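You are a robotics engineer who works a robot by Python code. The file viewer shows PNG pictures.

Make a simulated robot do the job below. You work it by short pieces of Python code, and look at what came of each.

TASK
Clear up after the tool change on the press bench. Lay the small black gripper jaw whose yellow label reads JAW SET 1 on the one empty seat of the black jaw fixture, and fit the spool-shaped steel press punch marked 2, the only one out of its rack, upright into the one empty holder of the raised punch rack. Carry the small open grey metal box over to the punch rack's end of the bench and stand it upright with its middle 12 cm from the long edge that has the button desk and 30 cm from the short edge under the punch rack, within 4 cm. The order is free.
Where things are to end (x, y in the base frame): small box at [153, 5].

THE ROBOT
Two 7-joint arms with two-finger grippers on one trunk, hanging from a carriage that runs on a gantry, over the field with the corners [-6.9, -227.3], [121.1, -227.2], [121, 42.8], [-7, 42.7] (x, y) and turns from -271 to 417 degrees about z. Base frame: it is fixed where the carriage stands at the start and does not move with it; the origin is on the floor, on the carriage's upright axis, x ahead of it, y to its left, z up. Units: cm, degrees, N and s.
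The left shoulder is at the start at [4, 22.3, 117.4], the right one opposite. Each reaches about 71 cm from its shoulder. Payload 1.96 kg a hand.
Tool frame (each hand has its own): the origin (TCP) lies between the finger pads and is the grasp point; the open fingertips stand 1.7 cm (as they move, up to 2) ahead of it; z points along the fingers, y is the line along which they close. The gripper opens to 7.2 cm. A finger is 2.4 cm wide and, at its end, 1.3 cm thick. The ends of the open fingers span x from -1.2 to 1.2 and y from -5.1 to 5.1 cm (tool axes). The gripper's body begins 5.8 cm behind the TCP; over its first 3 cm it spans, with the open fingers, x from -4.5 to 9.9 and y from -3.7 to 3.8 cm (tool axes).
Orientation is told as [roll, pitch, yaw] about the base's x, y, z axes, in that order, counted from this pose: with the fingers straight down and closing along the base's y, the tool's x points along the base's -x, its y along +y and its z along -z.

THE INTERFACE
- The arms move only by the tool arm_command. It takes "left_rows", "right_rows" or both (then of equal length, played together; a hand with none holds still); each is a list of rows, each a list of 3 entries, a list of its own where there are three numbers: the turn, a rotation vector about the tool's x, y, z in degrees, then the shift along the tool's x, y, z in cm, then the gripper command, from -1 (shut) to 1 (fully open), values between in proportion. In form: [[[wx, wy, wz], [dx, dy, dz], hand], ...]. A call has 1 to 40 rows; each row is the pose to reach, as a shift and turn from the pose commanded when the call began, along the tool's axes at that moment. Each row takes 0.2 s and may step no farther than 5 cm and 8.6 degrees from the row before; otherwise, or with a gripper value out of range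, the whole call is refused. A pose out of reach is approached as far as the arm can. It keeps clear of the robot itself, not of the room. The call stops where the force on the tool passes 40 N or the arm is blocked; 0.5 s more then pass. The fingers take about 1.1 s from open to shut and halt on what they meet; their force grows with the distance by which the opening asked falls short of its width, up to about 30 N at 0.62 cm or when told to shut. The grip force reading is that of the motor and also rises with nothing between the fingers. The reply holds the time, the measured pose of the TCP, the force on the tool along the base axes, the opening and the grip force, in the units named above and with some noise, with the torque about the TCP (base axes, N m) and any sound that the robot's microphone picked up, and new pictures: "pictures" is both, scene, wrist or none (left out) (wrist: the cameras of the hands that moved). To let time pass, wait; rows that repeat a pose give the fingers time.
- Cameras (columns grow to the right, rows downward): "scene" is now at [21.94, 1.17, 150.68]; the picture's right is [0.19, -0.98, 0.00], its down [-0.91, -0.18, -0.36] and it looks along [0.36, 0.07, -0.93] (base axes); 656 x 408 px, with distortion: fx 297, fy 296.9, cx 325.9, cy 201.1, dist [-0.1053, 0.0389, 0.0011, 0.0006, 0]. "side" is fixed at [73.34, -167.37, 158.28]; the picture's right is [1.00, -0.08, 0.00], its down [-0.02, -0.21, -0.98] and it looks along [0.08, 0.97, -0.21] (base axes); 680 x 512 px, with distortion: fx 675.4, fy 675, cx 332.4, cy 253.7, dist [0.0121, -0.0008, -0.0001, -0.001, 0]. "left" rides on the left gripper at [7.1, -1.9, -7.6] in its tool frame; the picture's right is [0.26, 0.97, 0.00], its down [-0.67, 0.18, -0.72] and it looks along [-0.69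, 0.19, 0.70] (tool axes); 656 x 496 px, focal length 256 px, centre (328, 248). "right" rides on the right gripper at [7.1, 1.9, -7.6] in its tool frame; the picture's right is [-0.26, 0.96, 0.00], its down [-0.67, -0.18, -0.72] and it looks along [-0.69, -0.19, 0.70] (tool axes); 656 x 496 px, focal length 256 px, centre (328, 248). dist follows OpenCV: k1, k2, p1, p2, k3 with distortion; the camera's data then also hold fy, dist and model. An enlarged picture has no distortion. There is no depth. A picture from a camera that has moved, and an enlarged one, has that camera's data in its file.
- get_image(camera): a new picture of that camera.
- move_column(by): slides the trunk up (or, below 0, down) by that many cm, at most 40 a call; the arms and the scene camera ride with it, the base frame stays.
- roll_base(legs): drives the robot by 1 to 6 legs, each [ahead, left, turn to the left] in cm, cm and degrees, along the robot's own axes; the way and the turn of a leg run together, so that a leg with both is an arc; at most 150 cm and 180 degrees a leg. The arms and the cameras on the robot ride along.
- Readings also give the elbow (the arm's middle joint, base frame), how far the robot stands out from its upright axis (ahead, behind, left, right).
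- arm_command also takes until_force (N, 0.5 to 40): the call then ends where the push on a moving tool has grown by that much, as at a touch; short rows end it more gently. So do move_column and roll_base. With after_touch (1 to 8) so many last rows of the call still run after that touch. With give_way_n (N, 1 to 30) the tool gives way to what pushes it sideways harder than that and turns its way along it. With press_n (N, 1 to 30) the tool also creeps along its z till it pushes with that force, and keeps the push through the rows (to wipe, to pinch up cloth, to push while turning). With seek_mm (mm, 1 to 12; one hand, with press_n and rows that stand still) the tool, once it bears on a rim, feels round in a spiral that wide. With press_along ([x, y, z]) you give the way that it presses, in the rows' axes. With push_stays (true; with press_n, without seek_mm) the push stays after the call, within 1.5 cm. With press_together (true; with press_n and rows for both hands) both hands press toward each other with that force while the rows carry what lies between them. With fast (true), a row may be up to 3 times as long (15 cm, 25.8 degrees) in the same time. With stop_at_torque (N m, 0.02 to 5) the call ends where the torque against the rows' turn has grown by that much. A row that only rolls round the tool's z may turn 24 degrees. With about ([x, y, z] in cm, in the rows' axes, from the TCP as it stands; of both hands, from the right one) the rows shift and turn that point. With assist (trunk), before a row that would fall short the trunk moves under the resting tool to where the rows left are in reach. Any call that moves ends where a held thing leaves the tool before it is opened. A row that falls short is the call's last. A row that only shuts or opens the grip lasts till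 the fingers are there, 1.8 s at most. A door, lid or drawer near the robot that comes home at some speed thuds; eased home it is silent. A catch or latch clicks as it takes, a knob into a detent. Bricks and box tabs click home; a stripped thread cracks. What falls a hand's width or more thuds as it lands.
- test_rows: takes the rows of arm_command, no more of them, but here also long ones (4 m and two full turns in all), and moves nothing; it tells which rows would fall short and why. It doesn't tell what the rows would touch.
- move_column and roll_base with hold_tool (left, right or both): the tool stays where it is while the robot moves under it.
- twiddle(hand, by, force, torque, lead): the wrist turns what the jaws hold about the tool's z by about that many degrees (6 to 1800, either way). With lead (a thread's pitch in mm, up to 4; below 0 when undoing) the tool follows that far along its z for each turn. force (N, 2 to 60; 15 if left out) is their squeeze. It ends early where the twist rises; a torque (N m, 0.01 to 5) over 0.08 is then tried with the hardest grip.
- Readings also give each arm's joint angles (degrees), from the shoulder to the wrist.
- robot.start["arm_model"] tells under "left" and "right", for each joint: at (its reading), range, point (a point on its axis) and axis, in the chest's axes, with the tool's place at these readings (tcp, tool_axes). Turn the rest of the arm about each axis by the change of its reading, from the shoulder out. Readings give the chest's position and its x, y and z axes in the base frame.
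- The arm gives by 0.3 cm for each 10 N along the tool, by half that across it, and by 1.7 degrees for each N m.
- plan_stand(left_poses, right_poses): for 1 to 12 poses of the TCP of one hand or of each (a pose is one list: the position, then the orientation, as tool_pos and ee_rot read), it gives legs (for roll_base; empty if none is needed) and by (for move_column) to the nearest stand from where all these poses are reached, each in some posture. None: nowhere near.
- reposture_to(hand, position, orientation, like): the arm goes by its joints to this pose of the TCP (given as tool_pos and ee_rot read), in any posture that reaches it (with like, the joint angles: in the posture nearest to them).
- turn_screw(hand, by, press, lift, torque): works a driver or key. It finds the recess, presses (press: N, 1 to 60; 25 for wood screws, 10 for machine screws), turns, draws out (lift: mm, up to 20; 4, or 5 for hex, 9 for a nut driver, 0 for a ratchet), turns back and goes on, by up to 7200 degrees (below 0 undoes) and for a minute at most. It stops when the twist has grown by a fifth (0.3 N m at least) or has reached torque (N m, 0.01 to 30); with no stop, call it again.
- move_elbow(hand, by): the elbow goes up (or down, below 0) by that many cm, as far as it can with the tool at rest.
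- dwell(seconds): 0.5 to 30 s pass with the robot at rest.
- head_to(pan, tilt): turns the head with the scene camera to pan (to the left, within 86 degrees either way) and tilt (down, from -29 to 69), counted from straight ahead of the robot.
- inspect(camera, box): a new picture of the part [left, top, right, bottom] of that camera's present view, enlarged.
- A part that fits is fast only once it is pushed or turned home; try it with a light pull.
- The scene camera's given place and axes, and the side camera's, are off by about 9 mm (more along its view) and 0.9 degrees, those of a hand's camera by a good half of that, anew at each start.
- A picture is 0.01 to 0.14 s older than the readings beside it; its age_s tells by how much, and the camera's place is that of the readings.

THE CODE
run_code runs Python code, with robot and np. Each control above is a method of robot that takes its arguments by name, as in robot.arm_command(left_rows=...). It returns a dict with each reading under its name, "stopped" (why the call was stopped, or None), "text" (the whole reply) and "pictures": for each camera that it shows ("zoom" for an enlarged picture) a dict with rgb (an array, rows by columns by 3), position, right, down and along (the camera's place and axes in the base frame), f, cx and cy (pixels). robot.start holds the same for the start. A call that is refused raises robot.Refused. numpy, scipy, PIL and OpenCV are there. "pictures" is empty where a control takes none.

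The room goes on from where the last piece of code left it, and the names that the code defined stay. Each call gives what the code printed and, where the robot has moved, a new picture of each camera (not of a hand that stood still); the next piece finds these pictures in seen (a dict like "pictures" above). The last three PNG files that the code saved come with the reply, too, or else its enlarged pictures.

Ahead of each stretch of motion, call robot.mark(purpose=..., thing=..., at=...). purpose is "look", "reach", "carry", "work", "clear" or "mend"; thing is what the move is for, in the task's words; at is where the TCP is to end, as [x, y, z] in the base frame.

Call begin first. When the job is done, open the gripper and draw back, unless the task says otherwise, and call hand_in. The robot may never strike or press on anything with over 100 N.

Request:
begin()

```text
The code runs in /workdir/runs/start0.
time_s: 0.0
left_tool_pos: [30.1, 31.37, 108.84]
left_ee_rot: [0.1, -0.1, 0.0]
left_ft_force: [-1.2, -0.6, -0.3]
left_moment: [0.01, -0.01, -0.02]
left_gripper_width: 7.21
left_grip_force: 0.1
left_joint angles: [169.4, -6.8, -28.0, 126.6, -15.9, -46.1, -15.2]
left_elbow: [11.12, 20.58, 142.77]
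right_tool_pos: [33.4, -34.68, 116.69]
right_ee_rot: [0.0, 0.0, 0.0]
right_ft_force: [-0.4, 0.4, -0.6]
right_moment: [0.0, -0.02, 0.02]
right_gripper_width: 7.2
right_grip_force: 0.1
right_joint angles: [153.9, -14.4, -58.5, 102.1, -65.8, -57.4, 7.5]
right_elbow: [16.81, -18.17, 140.21]
trunk travel left (down, up): [-49.7, 34.3]
robot x, y, heading: [-0.02, 0.43, -0.0]
stands out: [37.8, 9.4, 36.5, 39.8]
chest position: [0.03, -0.02, 117.38]
chest axes: [[1.0, 0.0, 0.0], [0.0, 1.0, 0.0], [0.0, 0.0, 1.0]]
head pan, tilt: [11.1, 68.8]
at 0 s; pictures: scene, right, left, side
```

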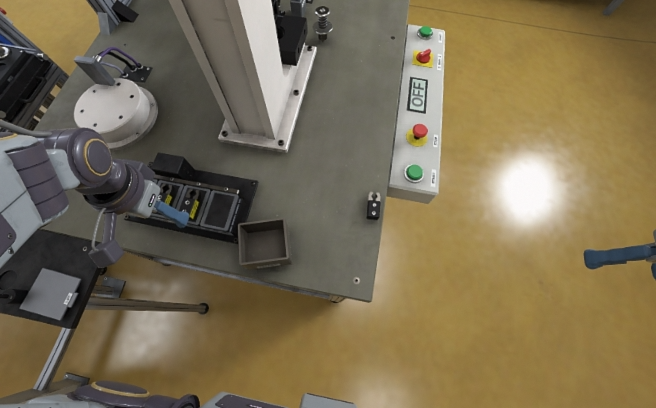

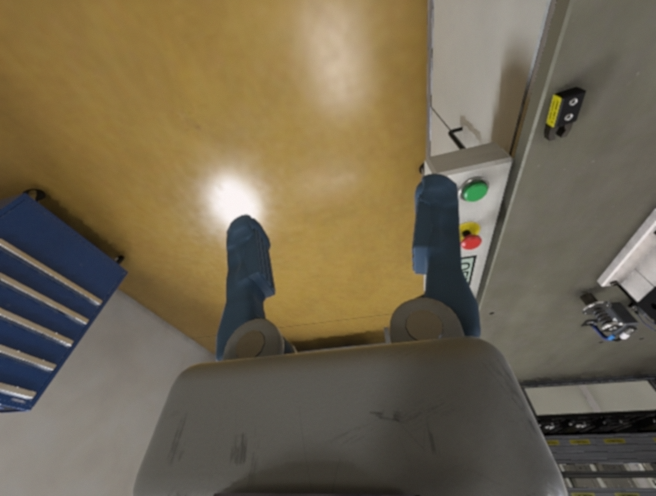

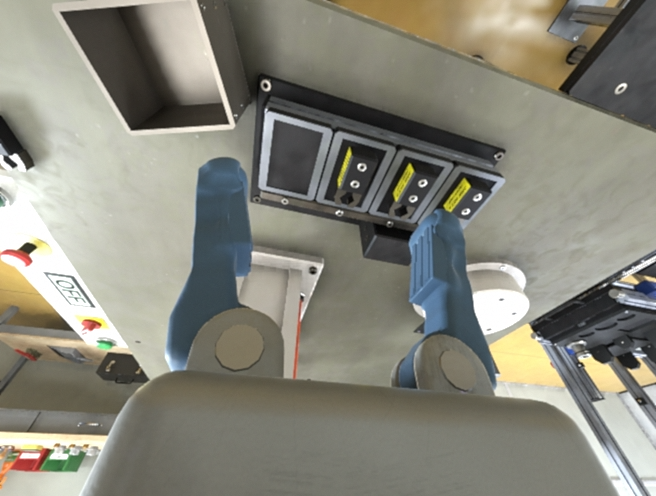

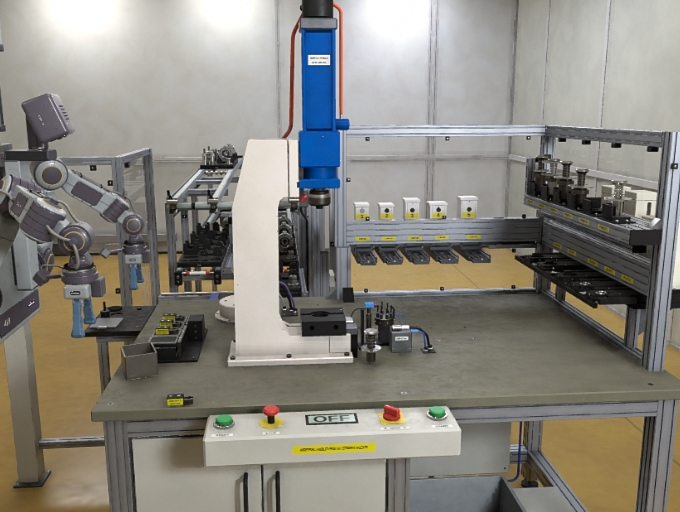

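```python
s=robot.start
for k,v in s.items():
    if k=='pictures':
        for c,p in v.items():
            print(c,{kk:(vv if kk!='rgb' else vv.shape) for kk,vv in p.items()})
    elif k!='text': print(k,v)
import os
print(os.getcwd(), os.listdir('.'))
print([m for m in dir(robot) if not m.startswith('_')])
```

```text
stopped None
time_s 0.0
left_tool_pos [30.1, 31.37, 108.84]
left_ee_rot [0.1, -0.1, 0.0]
left_ft_force [-1.2, -0.6, -0.3]
left_moment [0.01, -0.01, -0.02]
left_gripper_width 7.21
left_grip_force 0.1
left_joint angles [169.4, -6.8, -28.0, 126.6, -15.9, -46.1, -15.2]
left_elbow [11.12, 20.58, 142.77]
right_tool_pos [33.4, -34.68, 116.69]
right_ee_rot [0.0, 0.0, 0.0]
right_ft_force [-0.4, 0.4, -0.6]
right_moment [0.0, -0.02, 0.02]
right_gripper_width 7.2
right_grip_force 0.1
right_joint angles [153.9, -14.4, -58.5, 102.1, -65.8, -57.4, 7.5]
right_elbow [16.81, -18.17, 140.21]
trunk travel left (down, up) [-49.7, 34.3]
robot x, y, heading [-0.02, 0.43, -0.0]
stands out [37.8, 9.4, 36.5, 39.8]
chest position [0.03, -0.02, 117.38]
chest axes [[1.0, 0.0, 0.0], [0.0, 1.0, 0.0], [0.0, 0.0, 1.0]]
head pan, tilt [11.1, 68.8]
scene {'position': array([ 21.94,   1.17, 150.68]), 'right': array([ 0.1929, -0.9812,  0.    ]), 'down': array([-0.9145, -0.1798, -0.3624]), 'along': array([ 0.3556,  0.0699, -0.932 ]), 'f': 297.0, 'cx': 325.9, 'cy': 201.1, 'fy': 296.9, 'dist': array([-0.1053,  0.0389,  0.0011,  0.0006,  0.    ]), 'model': 'radial', 'age_s': 0.05, 'rgb': (408, 656, 3)}
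right {'position': array([ 26.16, -32.69, 124.39]), 'right': array([ 2.624e-01,  9.649e-01, -2.000e-04]), 'down': array([ 0.6743, -0.1833,  0.7154]), 'along': array([ 0.6903, -0.1879, -0.6988]), 'f': 255.5, 'cx': 328.0, 'cy': 248.0, 'age_s': 0.051, 'rgb': (496, 656, 3)}
left {'position': array([ 23.02,  29.26, 116.29]), 'right': array([-0.2615,  0.9652,  0.0011]), 'down': array([0.6752, 0.1821, 0.7148]), 'along': array([ 0.6897,  0.1876, -0.6993]), 'f': 255.5, 'cx': 328.0, 'cy': 248.0, 'age_s': 0.036, 'rgb': (496, 656, 3)}
side {'position': array([  73.34, -167.37,  158.28]), 'right': array([ 0.9968, -0.0804,  0.    ]), 'down': array([-0.0167, -0.2075, -0.9781]), 'along': array([ 0.0787,  0.9749, -0.2082]), 'f': 675.4, 'cx': 332.4, 'cy': 253.7, 'fy': 675.0, 'dist': array([ 0.0121, -0.0008, -0.0001, -0.001 ,  0.    ]), 'model': 'radial', 'age_s': 0.077, 'rgb': (512, 680, 3)}
arm_model {'left': {'at': [169.43, -6.85, -28.02, 126.57, -15.87, -46.07, -15.21], 'range': [[-66.0, 170.0], [-23.0, 147.0], [-147.0, 147.0], [2.0, 144.0], [-84.0, 84.0], [-115.0, 115.0], [-172.0, 172.0]], 'point': [[4.0, 15.79, 0.0], [4.0, 22.27, 0.0], [5.42, 21.34, 7.63], [11.18, 20.46, 25.14], [25.22, 30.05, 13.53], [30.04, 31.36, 8.71], [30.04, 31.36, 3.21]], 'axis': [[0.0, -1.0, 0.0], [-0.983, 0.0, 0.1834], [-0.1821, 0.1192, -0.976], [-0.4424, 0.8765, 0.1896], [0.6694, 0.1821, 0.7202], [0.2624, -0.965, 0.0001], [-0.0001, 0.0, 1.0]], 'slides': [False, False, False, False, False, False, False], 'tcp': [30.04, 31.36, -8.59], 'tool_axes': [[-1.0, 0.0, -0.0001], [0.0, 1.0, 0.0], [0.0001, 0.0, -1.0]]}, 'right': {'at': [153.9, -14.38, -58.48, 102.09, -65.78, -57.38, 7.46], 'range': [[-66.0, 170.0], [-23.0, 147.0], [-147.0, 147.0], [2.0, 144.0], [-84.0, 84.0], [-115.0, 115.0], [-172.0, 172.0]], 'point':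 [[4.0, -15.79, 0.0], [4.0, -22.27, 0.0], [7.33, -20.33, 6.8], [16.67, -18.09, 22.56], [27.55, -35.42, 20.39], [33.35, -34.67, 16.64], [33.35, -34.67, 11.14]], 'axis': [[0.0, -1.0, 0.0], [0.8981, 0.0, -0.4399], [0.4261, 0.2484, 0.8699], [0.7084, 0.5065, -0.4916], [-0.5345, -0.0699, -0.8423], [0.1297, -0.9916, 0.0], [-0.0001, 0.0, -1.0]], 'slides': [False, False, False, False, False, False, False], 'tcp': [33.35, -34.67, -0.66], 'tool_axes': [[-1.0, 0.0001, 0.0001], [0.0001, 1.0, 0.0], [-0.0001, 0.0, -1.0]]}}
/workdir/runs/start0 ['now.json', '.link', '.new', '.mark', '.shown', 'printed.txt', 'pics']
['Refused', 'start']
at 0 s; pictures: none, as the robot has not moved
```

```python
import cv2
from PIL import Image
from scipy.spatial.transform import Rotation as Rot
def save(p,name):
    Image.fromarray(p['rgb'] if isinstance(p,dict) else p).save(name)
def ray(p,u,v):
    if 'dist' in p and p['dist'] is not None and np.any(p['dist']):
        K=np.array([[p['f'],0,p['cx']],[0,p.get('fy',p['f']),p['cy']],[0,0,1.]])
        xy=cv2.undistortPointsIter(np.array([[[u,v]]],float),K,np.array(p['dist'],float),None,None,(3,100,1e-9))[0,0]
    else:
        xy=np.array([(u-p['cx'])/p['f'],(v-p['cy'])/p.get('fy',p['f'])])
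    d=np.array(p['right'])*xy[0]+np.array(p['down'])*xy[1]+np.array(p['along'])
    return np.array(p['position'],float),d/np.linalg.norm(d)
def onz(p,u,v,z):
    o,d=ray(p,u,v); return o+d*(z-o[2])/d[2]
def proj(p,X):
    X=np.array(X,float)-p['position']
    x,y,z=X@p['right'],X@p['down'],X@p['along']
    x/=z;y/=z
    if 'dist' in p and p['dist'] is not None:
        k1,k2,p1,p2,k3=p['dist']; r=x*x+y*y; s=1+k1*r+k2*r*r+k3*r**3
        x,y=x*s+2*p1*x*y+p2*(r+2*x*x), y*s+p1*(r+2*y*y)+2*p2*x*y
    return np.array([p['cx']+p['f']*x,p['cy']+p.get('fy',p['f'])*y])
def tri(*obs):
    A=np.zeros((3,3));b=np.zeros(3);R=[]
    for p,u,v in obs:
        o,d=ray(p,u,v);M=np.eye(3)-np.outer(d,d);A+=M;b+=M@o;R.append((o,M))
    X=np.linalg.solve(A,b)
    return X,[round(float(np.linalg.norm(M@(X-o))),2) for o,M in R]
def zoom(cam,box):
    r=robot.inspect(camera=cam,box=box); return r['pictures']['zoom']
np.set_printoptions(precision=2,suppress=True)
P0=robot.start['pictures']
z1=zoom('scene',[340,175,410,235]); save(z1,'z1.png')
z2=zoom('left',[235,60,455,240]); save(z2,'z2.png')
z3=zoom('right',[520,70,610,150]); save(z3,'z3.png')
for z in (z1,z2,z3): print({k:(v if k!='rgb' else v.shape) for k,v in z.items()})
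```

```text
{'position': array([ 21.94,   1.17, 150.68]), 'right': array([ 0.19, -0.98,  0.  ]), 'down': array([-0.91, -0.18, -0.36]), 'along': array([ 0.36,  0.07, -0.93]), 'f': 2020.1, 'cx': -8.7, 'cy': 179.0, 'age_s': 0.05, 'rgb': (412, 656, 3)}
{'position': array([ 23.02,  29.26, 116.29]), 'right': array([-0.26,  0.97,  0.  ]), 'down': array([0.68, 0.18, 0.71]), 'along': array([ 0.69,  0.19, -0.7 ]), 'f': 704.2, 'cx': 281.2, 'cy': 518.0, 'age_s': 0.036, 'rgb': (496, 656, 3)}
{'position': array([ 26.16, -32.69, 124.39]), 'right': array([ 0.26,  0.96, -0.  ]), 'down': array([ 0.67, -0.18,  0.72]), 'along': array([ 0.69, -0.19, -0.7 ]), 'f': 1584.3, 'cx': -1141.4, 'cy': 1103.6, 'age_s': 0.051, 'rgb': (496, 656, 3)}
at 0 s; pictures: z1.png, z2.png, z3.png
```

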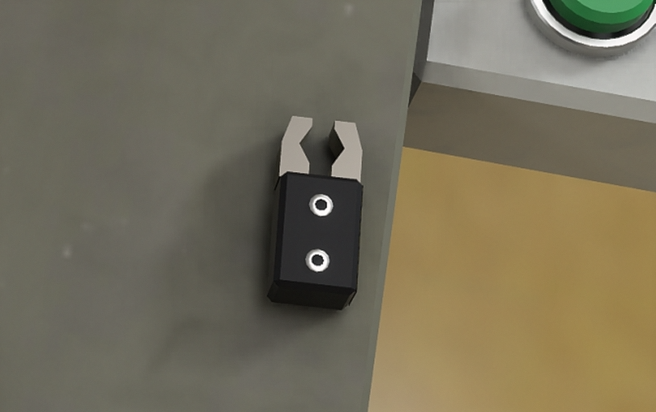

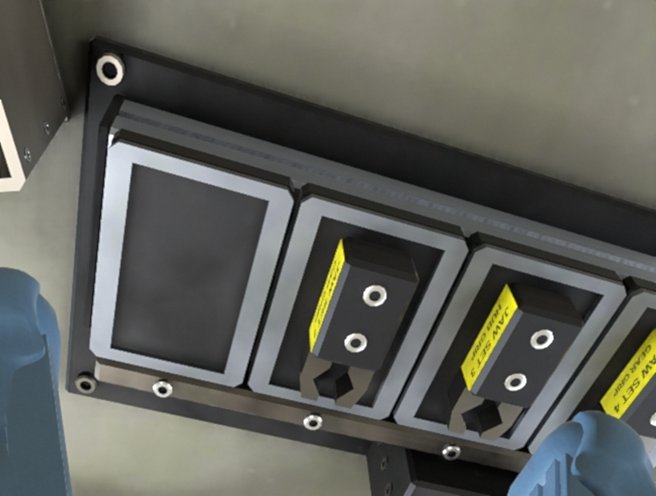

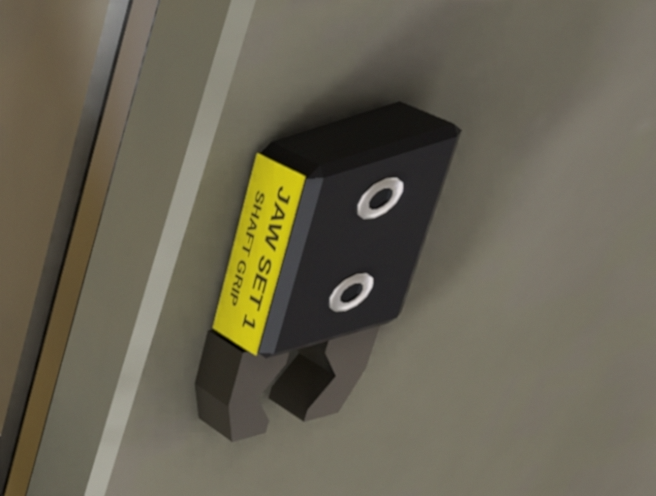

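```python
s1=zoom('side',[100,295,260,420]); save(s1,'s1.png')
s2=zoom('side',[335,285,455,375]); save(s2,'s2.png')
s3=zoom('side',[510,140,670,260]); save(s3,'s3.png')
```

```text
at 0 s; pictures: s1.png, s2.png, s3.png
```

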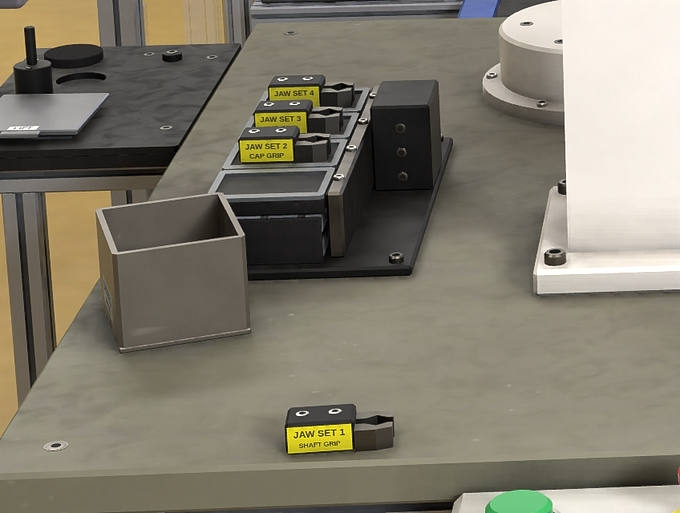

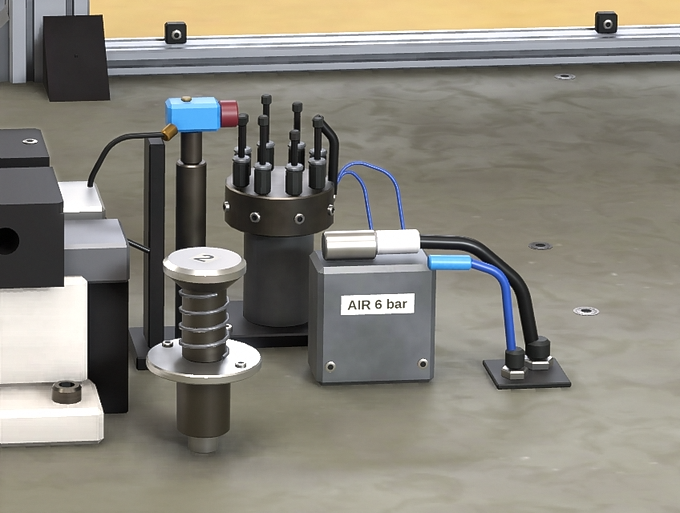

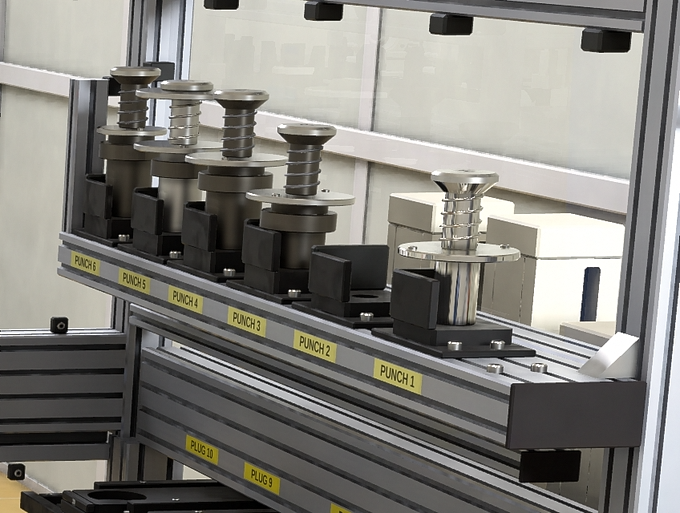

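```python
s4=zoom('side',[570,175,640,230]); save(s4,'s4.png')
s5=zoom('side',[345,320,400,370]); save(s5,'s5.png')
z4=zoom('scene',[225,205,305,280]); save(z4,'z4.png')
```

```text
at 0 s; pictures: s4.png, s5.png, z4.png
```

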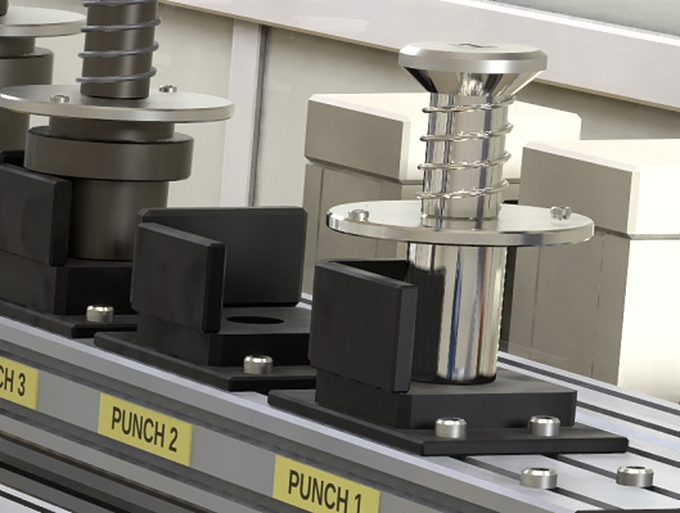

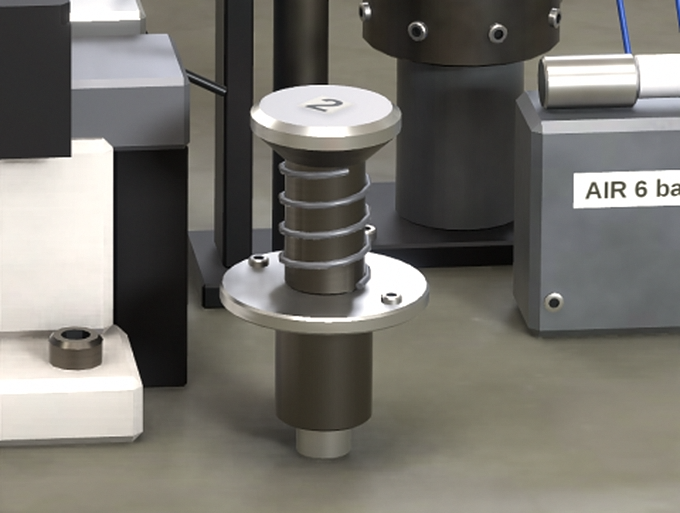

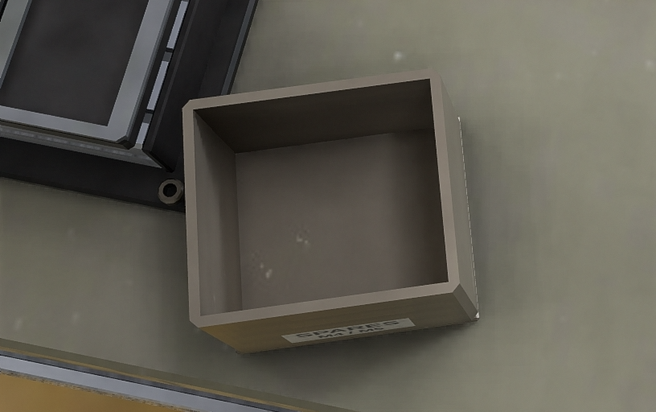

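```python
z5=zoom('scene',[285,0,365,55]); save(z5,'z5.png')
z6=zoom('scene',[150,165,265,250]); save(z6,'z6.png')
z7=zoom('right',[500,270,656,496]); save(z7,'z7.png')
```

```text
at 0 s; pictures: z5.png, z6.png, z7.png
```

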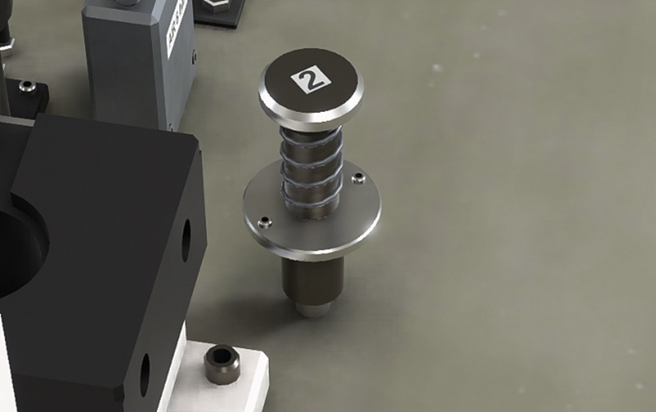

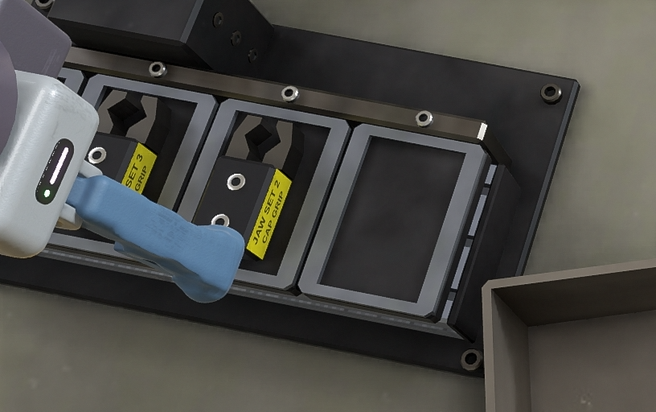

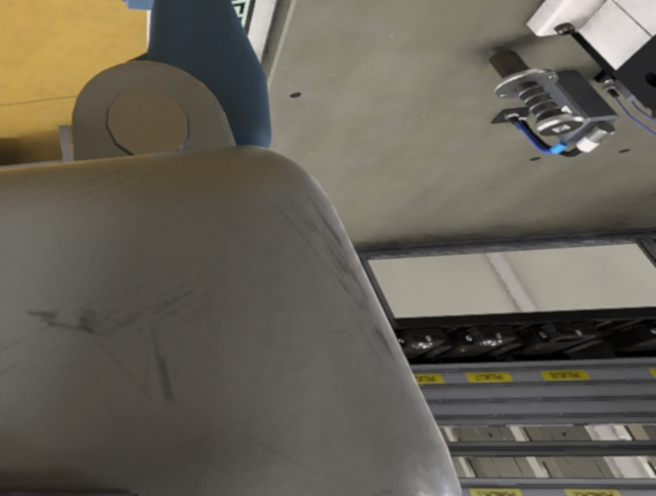

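```python
pts={
'jaw_rear':[(z1,317,260),(z3,380,198),(s1,302,412.5)],
'jaw_front':[(z1,320.5,205),(z3,351,292),(s1,335,411)],
'plate_near':[(z6,470,359),(z2,109,69)],
'plate_far':[(z6,551,92),(z2,85,384),(s1,396,256)],
'rail1':[(z6,423,118),(z2,162,389),(s1,339,176)],
'rail2':[(z6,290,93),(z2,312,422),(s1,351,147)],
'rail3':[(z6,157,69),(z2,451,452),(s1,362,121)],
'j2_front':[(z6,236,181),(z2,355,342),(s1,282,129)],
'j2_rear':[(z6,221,222),(z2,374,295),(s1,254,130)],
'bench_screw':[(P0['scene'],356.5,280),(s1,56,445)],
'box_fl':[(z4,184,100),(s1,221,193),(P0['left'],235,127)],
'box_fr':[(z4,438,70),(s1,245,235),(P0['left'],130,134)],
'box_nr':[(z4,458,290),(s1,113,253),(P0['left'],53,5)],
'box_nl':[(z4,190,325),(s1,96,208)],
'punch_top':[(z5,311,80),(s5,325,105),(z7,561,128)],
}
for k,o in pts.items(): print(k,*tri(*o))
z8=zoom('right',[570,280,650,350]); save(z8,'z8.png')
z9=zoom('left',[40,0,270,150]); save(z9,'z9.png')
z10=zoom('scene',[320,255,400,315]); save(z10,'z10.png')
```

```text
jaw_rear [45.14 -4.89 87.61] [0.32, 0.53, 0.37]
jaw_front [47.11 -4.73 87.56] [0.33, 0.53, 0.37]
plate_near [33.04 24.75 83.64] [0.87, 0.87]
plate_far [47.32 24.78 85.86] [0.61, 0.98, 0.72]
rail1 [42.97 28.72 90.67] [0.66, 0.94, 0.73]
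rail2 [42.98 35.58 90.61] [0.83, 0.95, 0.71]
rail3 [42.96 42.5  90.5 ] [0.94, 0.95, 0.63]
j2_front [37.77 35.68 92.1 ] [0.89, 1.08, 0.79]
j2_rear [35.69 35.64 92.14] [0.95, 1.13, 0.76]
bench_screw [30.26 -3.89 85.55] [0.04, 0.04]
box_fl [35.38 23.06 91.66] [0.75, 0.75, 1.22]
box_fr [38.54 13.56 91.91] [0.53, 0.84, 1.19]
box_nr [30.24 10.89 92.05] [0.75, 0.84, 1.41]
box_nl [27.86 19.62 92.57] [0.13, 0.13]
punch_top [99.27 17.66 95.65] [0.31, 0.35, 0.39]
at 0 s; pictures: z8.png, z9.png, z10.png
```

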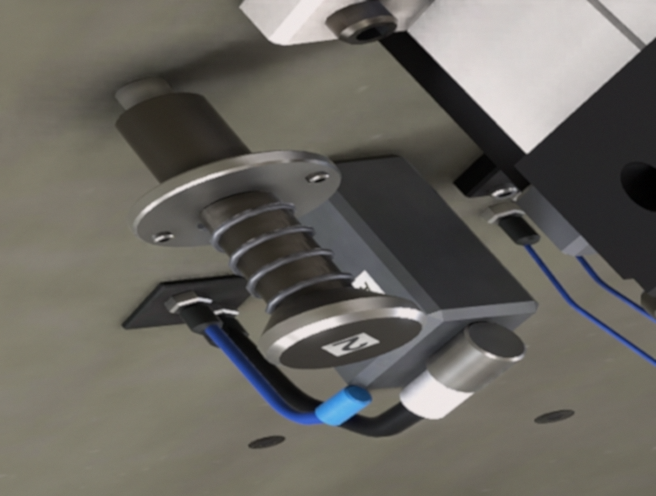

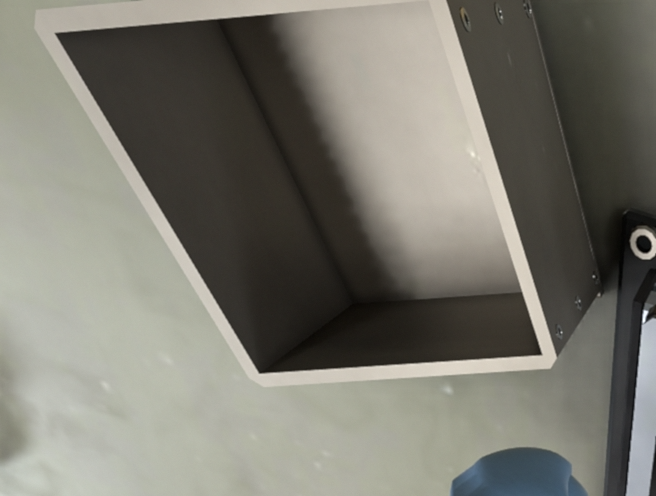

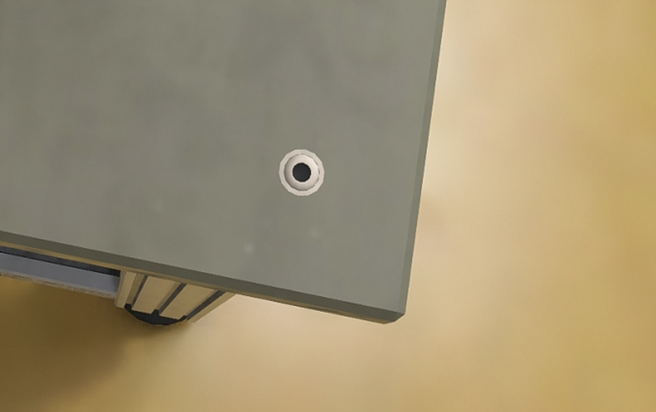

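```python
s6=zoom('side',[0,0,200,512]); save(s6,'s6.png')
s7=zoom('side',[40,225,170,345]); save(s7,'s7.png')
s8=zoom('side',[440,100,680,430]); save(s8,'s8.png')
```

```text
at 0 s; pictures: s6.png, s7.png, s8.png
```

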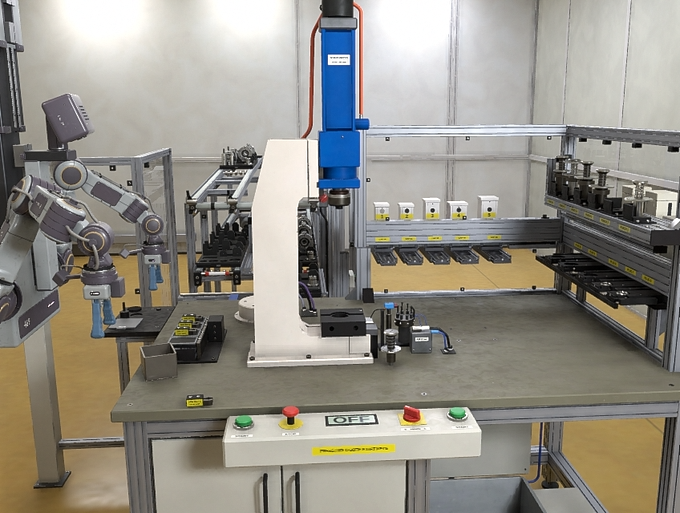

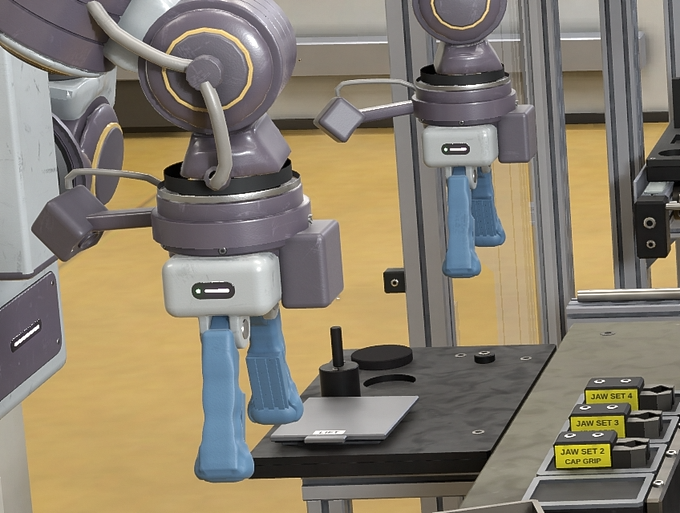

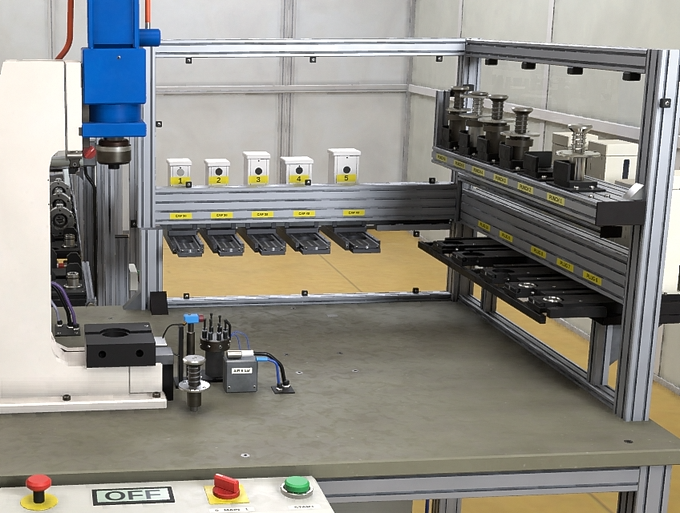

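```python
z11=zoom('scene',[570,225,656,290]); save(z11,'z11.png')
z12=zoom('scene',[205,70,325,165]); save(z12,'z12.png')
z13=zoom('right',[200,150,480,300]); save(z13,'z13.png')
```

```text
at 0 s; pictures: z11.png, z12.png, z13.png
```

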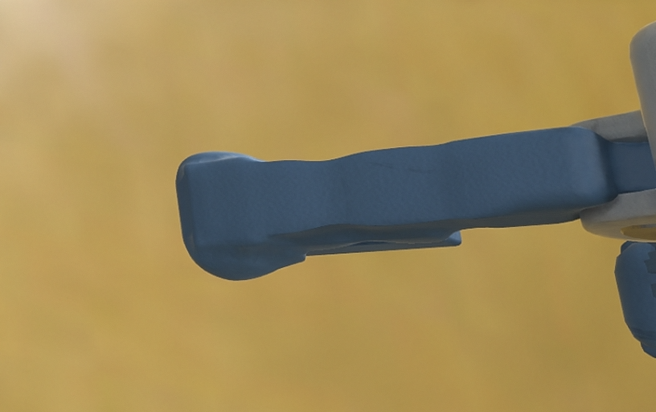

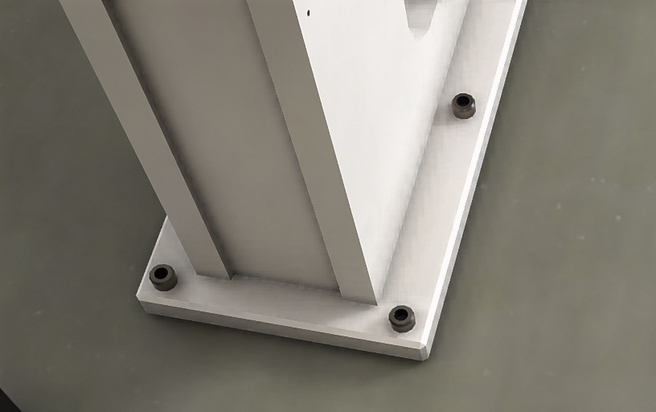

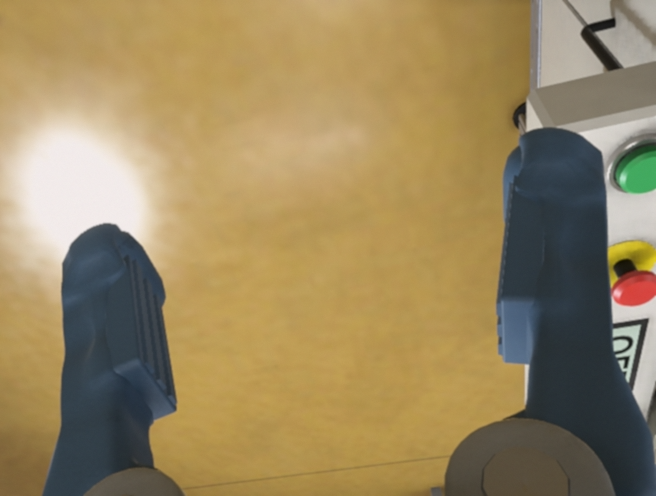

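```python
s9=zoom('side',[215,330,415,440]); save(s9,'s9.png')
z14=zoom('left',[180,140,480,320]); save(z14,'z14.png')
z15=zoom('scene',[365,15,455,80]); save(z15,'z15.png')
```

```text
at 0 s; pictures: s9.png, z14.png, z15.png
```

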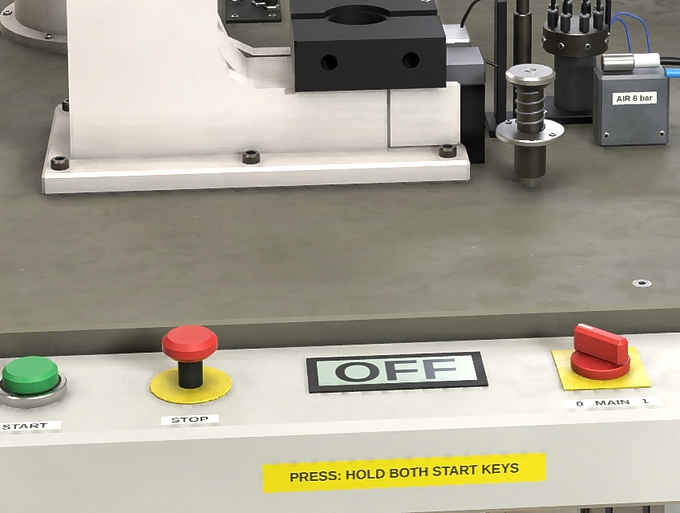

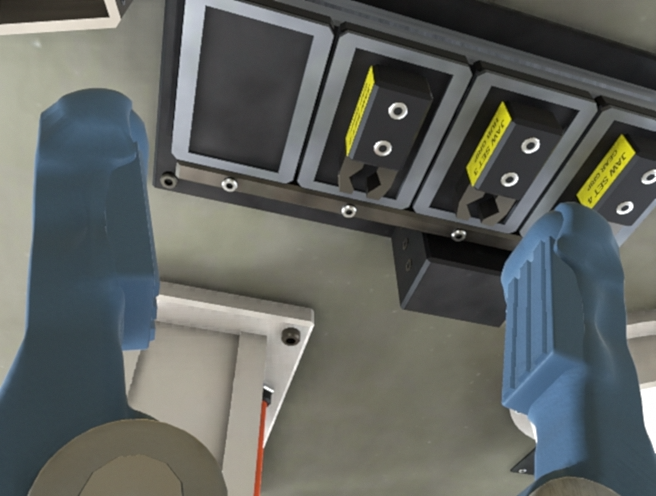

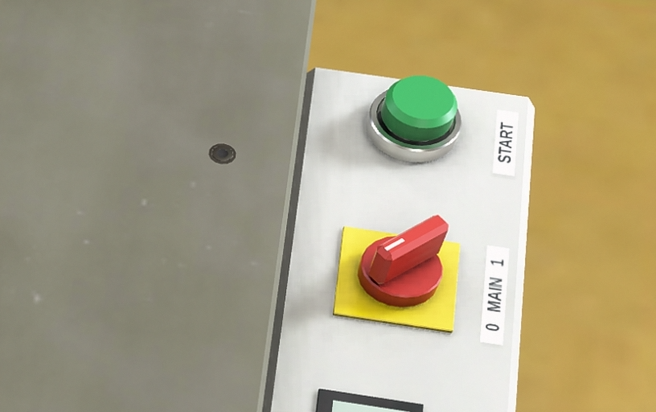

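```python
from scipy.optimize import least_squares
for c in P0: P0[c]['cam']=c
for p in (z1,z4,z5,z6,z10,z11,z12,z15): p['cam']='scene'
for p in (z2,z9,z14): p['cam']='left'
for p in (z3,z7,z8,z13): p['cam']='right'
for p in (s1,s2,s3,s4,s5,s6,s7,s8,s9): p['cam']='side'
def zoom(cam,box):
    r=robot.inspect(camera=cam,box=box); p=r['pictures']['zoom']; p['cam']=cam; return p
pts={
'jaw_rear':[(z1,317,260),(z3,380,198),(s1,302,412.5)],
'jaw_front':[(z1,320.5,205),(z3,351,292),(s1,335,411)],
'plate_near':[(z6,470,359),(z2,109,69)],
'plate_far':[(z6,551,92),(z2,85,384),(s1,396,256)],
'rail1':[(z6,423,118),(z2,162,389),(s1,339,176)],
'rail2':[(z6,290,93),(z2,312,422),(s1,351,147)],
'rail3':[(z6,157,69),(z2,451,452),(s1,362,121)],
'j2_front':[(z6,236,181),(z2,355,342),(s1,282,129)],
'j2_rear':[(z6,221,222),(z2,374,295),(s1,254,130)],
'j3_front':[(z6,97,155),(z2,515,382),(s1,295,103)],
'bench_screw':[(z10,301.5,172.5),(s1,56,445)],
'bench_screw2':[(z15,222,153.5),(s9,642,283),(z7,296,95)],
'box_fl_in':[(z4,194,110),(s1,217,196),(z9,538,355)],
'box_fr_in':[(z4,430,79),(s1,238,235),(z9,259,373)],
'box_nr_in':[(z4,448,282),(s1,118,250),(z9,55,33)],
'punch_top':[(z5,311,80),(s5,325,105),(z8,350,345)],
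'punch_s1':[(z5,264.5,221),(s5,258,258),(z8,319,178)],
'punch_s2':[(z5,359,177),(s5,391,296),(z8,163,238)],
'press1':[(z12,401,315),(s9,60,160)],
'press2':[(z12,463,101),(s9,251,154)],
'press3':[(z5,222,356),(s5,75,334),(z8,366,30)],
'press4':[(z12,161,273),(z14,290,338)],
'estop':[(P0['scene'],420.5,130.5),(s9,190,335),(z13,637,291)],
'green1':[(P0['scene'],414.5,172),(s9,31,367),(z13,641,174)],
}
CAMS=['scene','side','left','right']
CAL={c:np.zeros(6) for c in CAMS}
def cor(p,cal=None):
    c=(cal or CAL)[p['cam']]
    R=np.array([p['right'],p['down'],p['along']],float).T
    U,_,Vt=np.linalg.svd(R); R=U@Vt
    q=dict(p); q['position']=np.array(p['position'])+R@c[:3]
    R2=R@Rot.from_rotvec(np.radians(c[3:])).as_matrix()
    q['right'],q['down'],q['along']=R2.T
    return q
SIG={'scene':[.5,.5,.9,.52,.52,.52],'side':[.5,.5,.9,.52,.52,.52],'left':[.28,.28,.5,.3,.3,.3],'right':[.28,.28,.5,.3,.3,.3]}
known=[(s7,224,478,[33.4,-34.68-4.3,116.69-1.7],.2),(s7,275,421,[33.4,-34.68+4.3,116.69-1.7],.2),
       (s7,461,275,[30.1,31.37-4.3,108.84-1.7],.2),(s7,489,244,[30.1,31.37+4.3,108.84-1.7],.2)]
same=[('jaw_rear','jaw_front',2,.02),('plate_near','plate_far',2,.03),('plate_near','plate_far',1,.05),('rail1','rail2',2,.02),('rail1','rail3',2,.02),('rail1','rail2',0,.03),('rail1','rail3',0,.03),
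 ('j2_front','j2_rear',2,.02),('j2_front','j3_front',2,.02),('bench_screw','bench_screw2',2,.05),('bench_screw','bench_screw2',1,.1),
 ('box_fl_in','box_fr_in',2,.03),('box_fl_in','box_nr_in',2,.03),('punch_s1','punch_s2',2,.03),
 ('press1','press2',2,.02),('press1','press3',2,.02),('press1','press4',2,.02),('press1','press2',1,.03),('press1','press3',1,.05),('press1','press4',0,.03)]
def BA(pts,known,same,verbose=True):
    names=list(pts); X0=np.array([tri(*[(cor(p),u,v) for p,u,v in pts[k]])[0] for k in names])
    def res(x,show=False):
        cal={c:x[6*i:6*i+6] for i,c in enumerate(CAMS)}; X=dict(zip(names,x[24:].reshape(-1,3)))
        r=[];cache={}
        def cc(p):
            if id(p) not in cache: cache[id(p)]=cor(p,cal)
            return cache[id(p)]
        for c in CAMS: r+=list(cal[c]/SIG[c])
        for k in names:
            e=[]
            for p,u,v in pts[k]:
                q=cc(p); d=(X[k]-q['position'])@q['along']
                sg=np.hypot(1.2,0.04*p['f']/d)
                ee=(proj(q,X[k])-[u,v]); r+=list(ee/sg); e.append(round(float(np.linalg.norm(ee)*d/p['f']),2))
            if show: print(k,X[k],e)
        for p,u,v,Y,s in known:
            q=cc(p); d=(np.array(Y)-q['position'])@q['along']; ee=(proj(q,Y)-[u,v])*d/p['f']; r+=list(ee/s)
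            if show: print('known',Y,ee)
        for a,b,i,s in same: r.append((X[a][i]-X[b][i])/s)
        return np.array(r)
    x0=np.r_[np.concatenate([CAL[c] for c in CAMS]),X0.ravel()]
    o=least_squares(res,x0,loss='soft_l1',f_scale=2)
    for i,c in enumerate(CAMS): CAL[c]=o.x[6*i:6*i+6]
    C=np.linalg.inv(o.jac.T@o.jac); sd=np.sqrt(np.diag(C))
    if verbose:
        res(o.x,True)
    for i,c in enumerate(CAMS): print(c,CAL[c],sd[6*i:6*i+6])
    print('cost',o.cost,len(o.fun)-len(o.x))
    return dict(zip(names,o.x[24:].reshape(-1,3))),dict(zip(names,sd[24:].reshape(-1,3)))
X,SD=BA(pts,known,same)
print(SD['jaw_rear'],SD['rail1'],SD['punch_top'])
```

```text
jaw_rear [44.49 -4.49 87.29] [0.01, 0.03, 0.05]
jaw_front [46.46 -4.35 87.29] [0.01, 0.02, 0.08]
plate_near [32.39 25.08 86.35] [0.02, 0.05]
plate_far [46.63 25.13 86.35] [0.05, 0.04, 0.03]
rail1 [42.26 29.   91.23] [0.01, 0.01, 0.02]
rail2 [42.26 35.63 91.23] [0.02, 0.02, 0.02]
rail3 [42.25 42.29 91.23] [0.01, 0.01, 0.08]
j2_front [37.12 35.68 92.76] [0.02, 0.03, 0.08]
j2_rear [35.12 35.66 92.76] [0.05, 0.03, 0.04]
j3_front [37.11 42.34 92.76] [0.02, 0.02, 0.01]
bench_screw [29.08 -3.2  85.1 ] [0.01, 0.02]
bench_screw2 [104.58  -3.17  85.09] [0.01, 0.04, 0.12]
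box_fl_in [34.64 23.   92.15] [0.03, 0.13, 0.03]
box_fr_in [37.58 14.43 92.15] [0.01, 0.03, 0.01]
box_nr_in [30.06 11.88 92.16] [0.03, 0.11, 0.02]
punch_top [98.73 18.26 95.44] [0.01, 0.03, 0.04]
punch_s1 [97.06 20.   90.28] [0.02, 0.01, 0.02]
punch_s2 [100.41  16.57  90.28] [0.02, 0.02, 0.02]
press1 [58.41 20.83 87.79] [0.03, 0.06]
press2 [74.83 20.83 87.79] [0.04, 0.07]
press3 [91.9  20.82 87.79] [0.04, 0.06, 0.06]
press4 [58.41 35.93 87.79] [0.07, 0.13]
estop [ 69.77 -13.55  86.82] [0.21, 0.11, 0.14]
green1 [ 58.4  -13.89  84.92] [0.47, 0.18, 0.19]
known [33.4, -38.98, 114.99] [0.04 0.03]
known [33.4, -30.38, 114.99] [ 0.04 -0.  ]
known [30.1, 27.07, 107.14] [0.07 0.  ]
known [30.1, 35.67, 107.14] [-0.14  0.  ]
scene [-1.18  0.17 -0.96 -0.43  0.15 -0.02] [0.35 0.22 0.25 0.17 0.22 0.09]
side [-0.41  0.61 -0.5   0.11 -0.11  0.23] [0.4  0.37 0.68 0.11 0.1  0.08]
left [-0.26  0.27  0.93 -0.4   0.01 -0.18] [0.29 0.16 0.15 0.23 0.23 0.16]
right [-0.03 -0.05 -0.21 -0.11  0.06 -0.36] [0.21 0.21 0.23 0.18 0.15 0.17]
cost 24.716979592867524 90
[0.13 0.25 0.18] [0.14 0.3  0.18] [0.3  0.28 0.18]
at 0 s; pictures: none, as the robot has not moved
```

```python
def T(*o): return tri(*[(cor(p),u,v) for p,u,v in o])
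def Z(p,u,v,z): return onz(cor(p),u,v,z)
def onax(p,u,v,i,val):
    o,d=ray(cor(p),u,v); return o+d*(val-o[i])/d[i]
print('jaw top corners',[Z(z1,u,v,87.15) for u,v in [(287,172),(362,180),(357,287),(280,280)]])
print('jaw right view top',[Z(z3,u,v,87.15) for u,v in [(323,178),(460,130),(398,318),(275,353)]])
print('jaw bottom',[Z(z1,u,v,85.) for u,v in [(268,298),(272,304),(343,309),(350,304)]], [Z(z3,u,v,85.) for u,v in [(259,153),(212,329),(400,101)]])
print('prong tips',T((z1,355,123),(z3,232,441)),T((z1,293,116),(z3,338,412)))
print('seat outer',T((z6,357,125),(z2,90,353)),T((z6,299,289),(z2,294,188)))
print('seat inner',T((z6,372,136),(z2,226,372)),T((z6,465,153),(z2,110,347)),T((z6,417,303),(z2,133,163)),T((z6,318,283),(z2,269,200)))
print('seat2 inner',T((z6,236,111),(z2,378,407)),T((z6,331,128),(z2,270,382)),T((z6,277,275),(z2,324,217)))
print('j2 top corners',[Z(z2,u,v,92.62) for u,v in [(352,264),(418,282),(377,371),(318,356)]])
print('j2 prong tips',T((z6,293,123),(z2,303,397)),T((z6,243,114),(z2,352,408)))
print('box outer',[Z(z4,u,v,92.15) for u,v in [(183,100),(439,69),(459,291),(189,327)]])
print('box inner',[Z(z4,u,v,92.15) for u,v in [(194,110),(430,79),(448,282),(201,315)]])
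print('box floor',T((z4,235,153),(z9,600,290)))
for nm,uv in dict(top_l=(251,118),top_r=(401,118),headbot=(325,148),neck_l=(285,175),neck_r=(365,175),spr_l=(279,200),spr_r=(371,190),fl_l=(220,290),fl_r=(429,290),body_l=(276,400),body_r=(372,400),tip_l=(296,445),tip_r=(351,445)).items():
    print(nm,onax(s5,*uv,1,18.26))
print('bench corners',Z(z10,404,317,85),Z(P0['side'],679,379,85),Z(P0['side'],679,391,85),Z(s8,628,441,85))
print('post base',Z(s8,625,421,85),Z(s8,648,420,85),Z(s8,615,413,85), 'far',Z(s8,457,301,85))
```

```text
jaw top corners [array([47.47, -3.08, 87.15]), array([47.68, -5.63, 87.15]), array([43.84, -5.96, 87.15]), array([43.59, -3.4 , 87.15])]
jaw right view top [array([43.84, -5.67, 87.15]), array([43.56, -3.29, 87.15]), array([47.45, -3.  , 87.15]), array([47.6 , -5.37, 87.15])]
jaw bottom [array([43.61, -3.27, 85.  ]), array([43.42, -3.44, 85.  ]), array([43.72, -5.86, 85.  ]), array([43.94, -6.07, 85.  ])] [array([43.95, -5.67, 85.  ]), array([47.84, -5.43, 85.  ]), array([43.6 , -3.09, 85.  ])]
prong tips (array([49.98, -5.19, 86.55]), [0.0, 0.0]) (array([49.82, -3.04, 86.58]), [0.0, 0.0])
seat outer (array([37.64, 27.43, 98.5 ]), [1.37, 1.37]) (array([33.24, 32.23, 90.43]), [0.07, 0.07])
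seat inner (array([41.19, 31.47, 90.47]), [0.04, 0.04]) (array([41.03, 26.65, 90.9 ]), [0.01, 0.01]) (array([33.69, 26.69, 90.69]), [0.03, 0.03]) (array([33.72, 31.44, 90.6 ]), [0.01, 0.01])
seat2 inner (array([41.2 , 38.35, 90.45]), [0.09, 0.09]) (array([41.13, 33.41, 90.62]), [0.0, 0.0]) (array([33.77, 33.48, 90.51]), [0.05, 0.05])
j2 top corners [array([34.28, 34.58, 92.62]), array([34.3 , 37.05, 92.62]), array([38.17, 36.98, 92.62]), array([38.12, 34.56, 92.62])]
j2 prong tips (array([40.7 , 34.72, 91.73]), [0.05, 0.05]) (array([40.47, 36.82, 92.17]), [0.05, 0.05])
box outer [array([34.92, 23.56, 92.15]), array([38.05, 14.18, 92.15]), array([29.84, 11.38, 92.15]), array([26.65, 20.78, 92.15])]
box inner [array([34.62, 23.03, 92.15]), array([37.59, 14.42, 92.15]), array([30.08, 11.86, 92.15]), array([27.16, 20.48, 92.15])]
box floor (array([34.84, 23.35, 84.77]), [0.05, 0.05])
top_l [96.62 18.26 95.09]
top_r [100.91  18.26  94.95]
headbot [98.74 18.26 94.13]
neck_l [97.6  18.26 93.36]
neck_r [99.89 18.26 93.29]
spr_l [97.44 18.26 92.62]
spr_r [100.07  18.26  92.84]
fl_l [95.76 18.26 89.98]
fl_r [101.76  18.26  89.79]
body_l [97.39 18.26 86.62]
body_r [100.15  18.26  86.52]
tip_l [97.97 18.26 85.24]
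tip_r [99.56 18.26 85.18]
bench corners [25.29 -7.14 85.  ] [181.91  -0.43  85.  ] [177.19  -8.22  85.  ] [172.3   -2.97  85.  ]
post base [176.73   5.96  85.  ] [181.18   6.05  85.  ] [177.     9.94  85.  ] far [177.65  89.56  85.  ]
at 0 s; pictures: none, as the robot has not moved
```

```python
print('post top',onax(s8,668,50,1,6.0),onax(s8,647,49,1,10.0))
print('top bar inner face',onax(s8,640,52,0,177),onax(s8,640,70,0,177),onax(s8,470,40,0,177),onax(s8,470,55,0,177))
for y in (8,9,10,11):
    print('endcap',y,onax(s3,511,383,1,y),onax(s3,508,449,1,y),onax(s3,641,381,1,y))
# rack front top edge far end
for x in (166,167,168,169):
    print('front edge',x,onax(s3,511,383,0,x),onax(s3,62,233,0,x))
for x in (170,171,172,173):
    print('hole',x,onax(s4,256,320,0,x),'p1top',onax(s4,473,47,0,x),'p3 top',onax(s3,307,126,0,x), 'p4', onax(s3,240,93,0,x))
s10=zoom('side',[582,197,612,219]); save(s10,'s10.png')
s11=zoom('side',[510,225,680,400]); save(s11,'s11.png')
s12=zoom('side',[0,80,160,360]); save(s12,'s12.png')
AM=robot.start['arm_model']
def fk(h,q,all=False):
    m=AM[h]; R=np.eye(3); t=np.zeros(3); P=[];A=[]
    for i in range(7):
        a=np.array(m['axis'][i]);a=a/np.linalg.norm(a); p=np.array(m['point'][i])
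        P.append(R@p+t);A.append(R@a)
        Ri=Rot.from_rotvec(a*np.radians(q[i]-m['at'][i])).as_matrix()
        t=t+R@(p-Ri@p); R=R@Ri
    tcp=R@np.array(m['tcp'])+t; Rt=R@np.array(m['tool_axes']).T
    return (tcp,Rt,np.array(P),np.array(A)) if all else (tcp,Rt)
print(fk('right',[0]*7,True))
print(fk('left',[0]*7,True))
```

```text
post top [177.95   6.   151.98] [176.53  10.   152.04]
top bar inner face [177.    12.93 151.43] [177.    12.39 148.31] [177.    89.82 151.96] [177.    89.25 148.31]
endcap 8 [168.79   8.   125.61] [168.98   8.   121.27] [177.53   8.   125.59]
endcap 9 [169.34   9.   125.43] [169.53   9.   121.06] [178.13   9.   125.4 ]
endcap 10 [169.88  10.   125.25] [170.08  10.   120.86] [178.72  10.   125.22]
endcap 11 [170.43  11.   125.06] [170.62  11.   120.65] [179.32  11.   125.04]
front edge 166 [166.     2.87 126.55] [166.    81.62 126.51]
front edge 167 [167.     4.71 126.21] [167.    84.3  126.18]
front edge 168 [168.     6.54 125.88] [168.    86.98 125.84]
front edge 169 [169.     8.38 125.54] [169.    89.66 125.5 ]
hole 170 [170.    31.31 127.91] p1top [170.    18.52 138.18] p3 top [170.    42.78 139.21] p4 [170.    55.13 140.79]
hole 171 [171.    33.36 127.61] p1top [171.    20.44 137.98] p3 top [171.    44.95 139.02] p4 [171.    57.43 140.62]
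hole 172 [172.    35.42 127.3 ] p1top [172.    22.36 137.78] p3 top [172.    47.12 138.83] p4 [172.    59.72 140.44]
hole 173 [173.    37.47 126.99] p1top [173.    24.28 137.58] p3 top [173.    49.29 138.64] p4 [173.    62.02 140.27]
(array([  3.99, -22.28, -70.7 ]), array([[-1.,  0., -0.],
       [ 0.,  1., -0.],
       [ 0., -0., -1.]]), array([[  4.  , -15.79,   0.  ],
       [  4.  , -22.27,   0.  ],
       [  4.  , -22.27,  -7.82],
       [  1.22, -22.27, -26.06],
       [  4.  , -22.27, -46.45],
       [  3.99, -22.28, -53.4 ],
       [  3.99, -22.28, -58.9 ]]), array([[ 0., -1.,  0.],
       [-1.,  0., -0.],
       [ 0.,  0., -1.],
       [ 0.,  1.,  0.],
       [-1.,  0., -0.],
       [-0., -1.,  0.],
       [-0., -0., -1.]]))
(array([  4.01,  22.27, -70.7 ]), array([[-1., -0.,  0.],
       [-0.,  1.,  0.],
       [-0.,  0., -1.]]), array([[  4.  ,  15.79,   0.  ],
       [  4.  ,  22.27,   0.  ],
       [  4.  ,  22.27,  -7.82],
       [  1.23,  22.27, -26.06],
       [  4.01,  22.27, -46.46],
       [  4.01,  22.27, -53.4 ],
       [  4.01,  22.27, -58.9 ]]), array([[ 0., -1.,  0.],
       [ 1.,  0.,  0.],
       [-0., -0.,  1.],
       [-0.,  1.,  0.],
       [ 1.,  0.,  0.],
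       [ 0., -1., -0.],
       [-0., -0.,  1.]]))
at 0 s; pictures: s10.png, s11.png, s12.png
```

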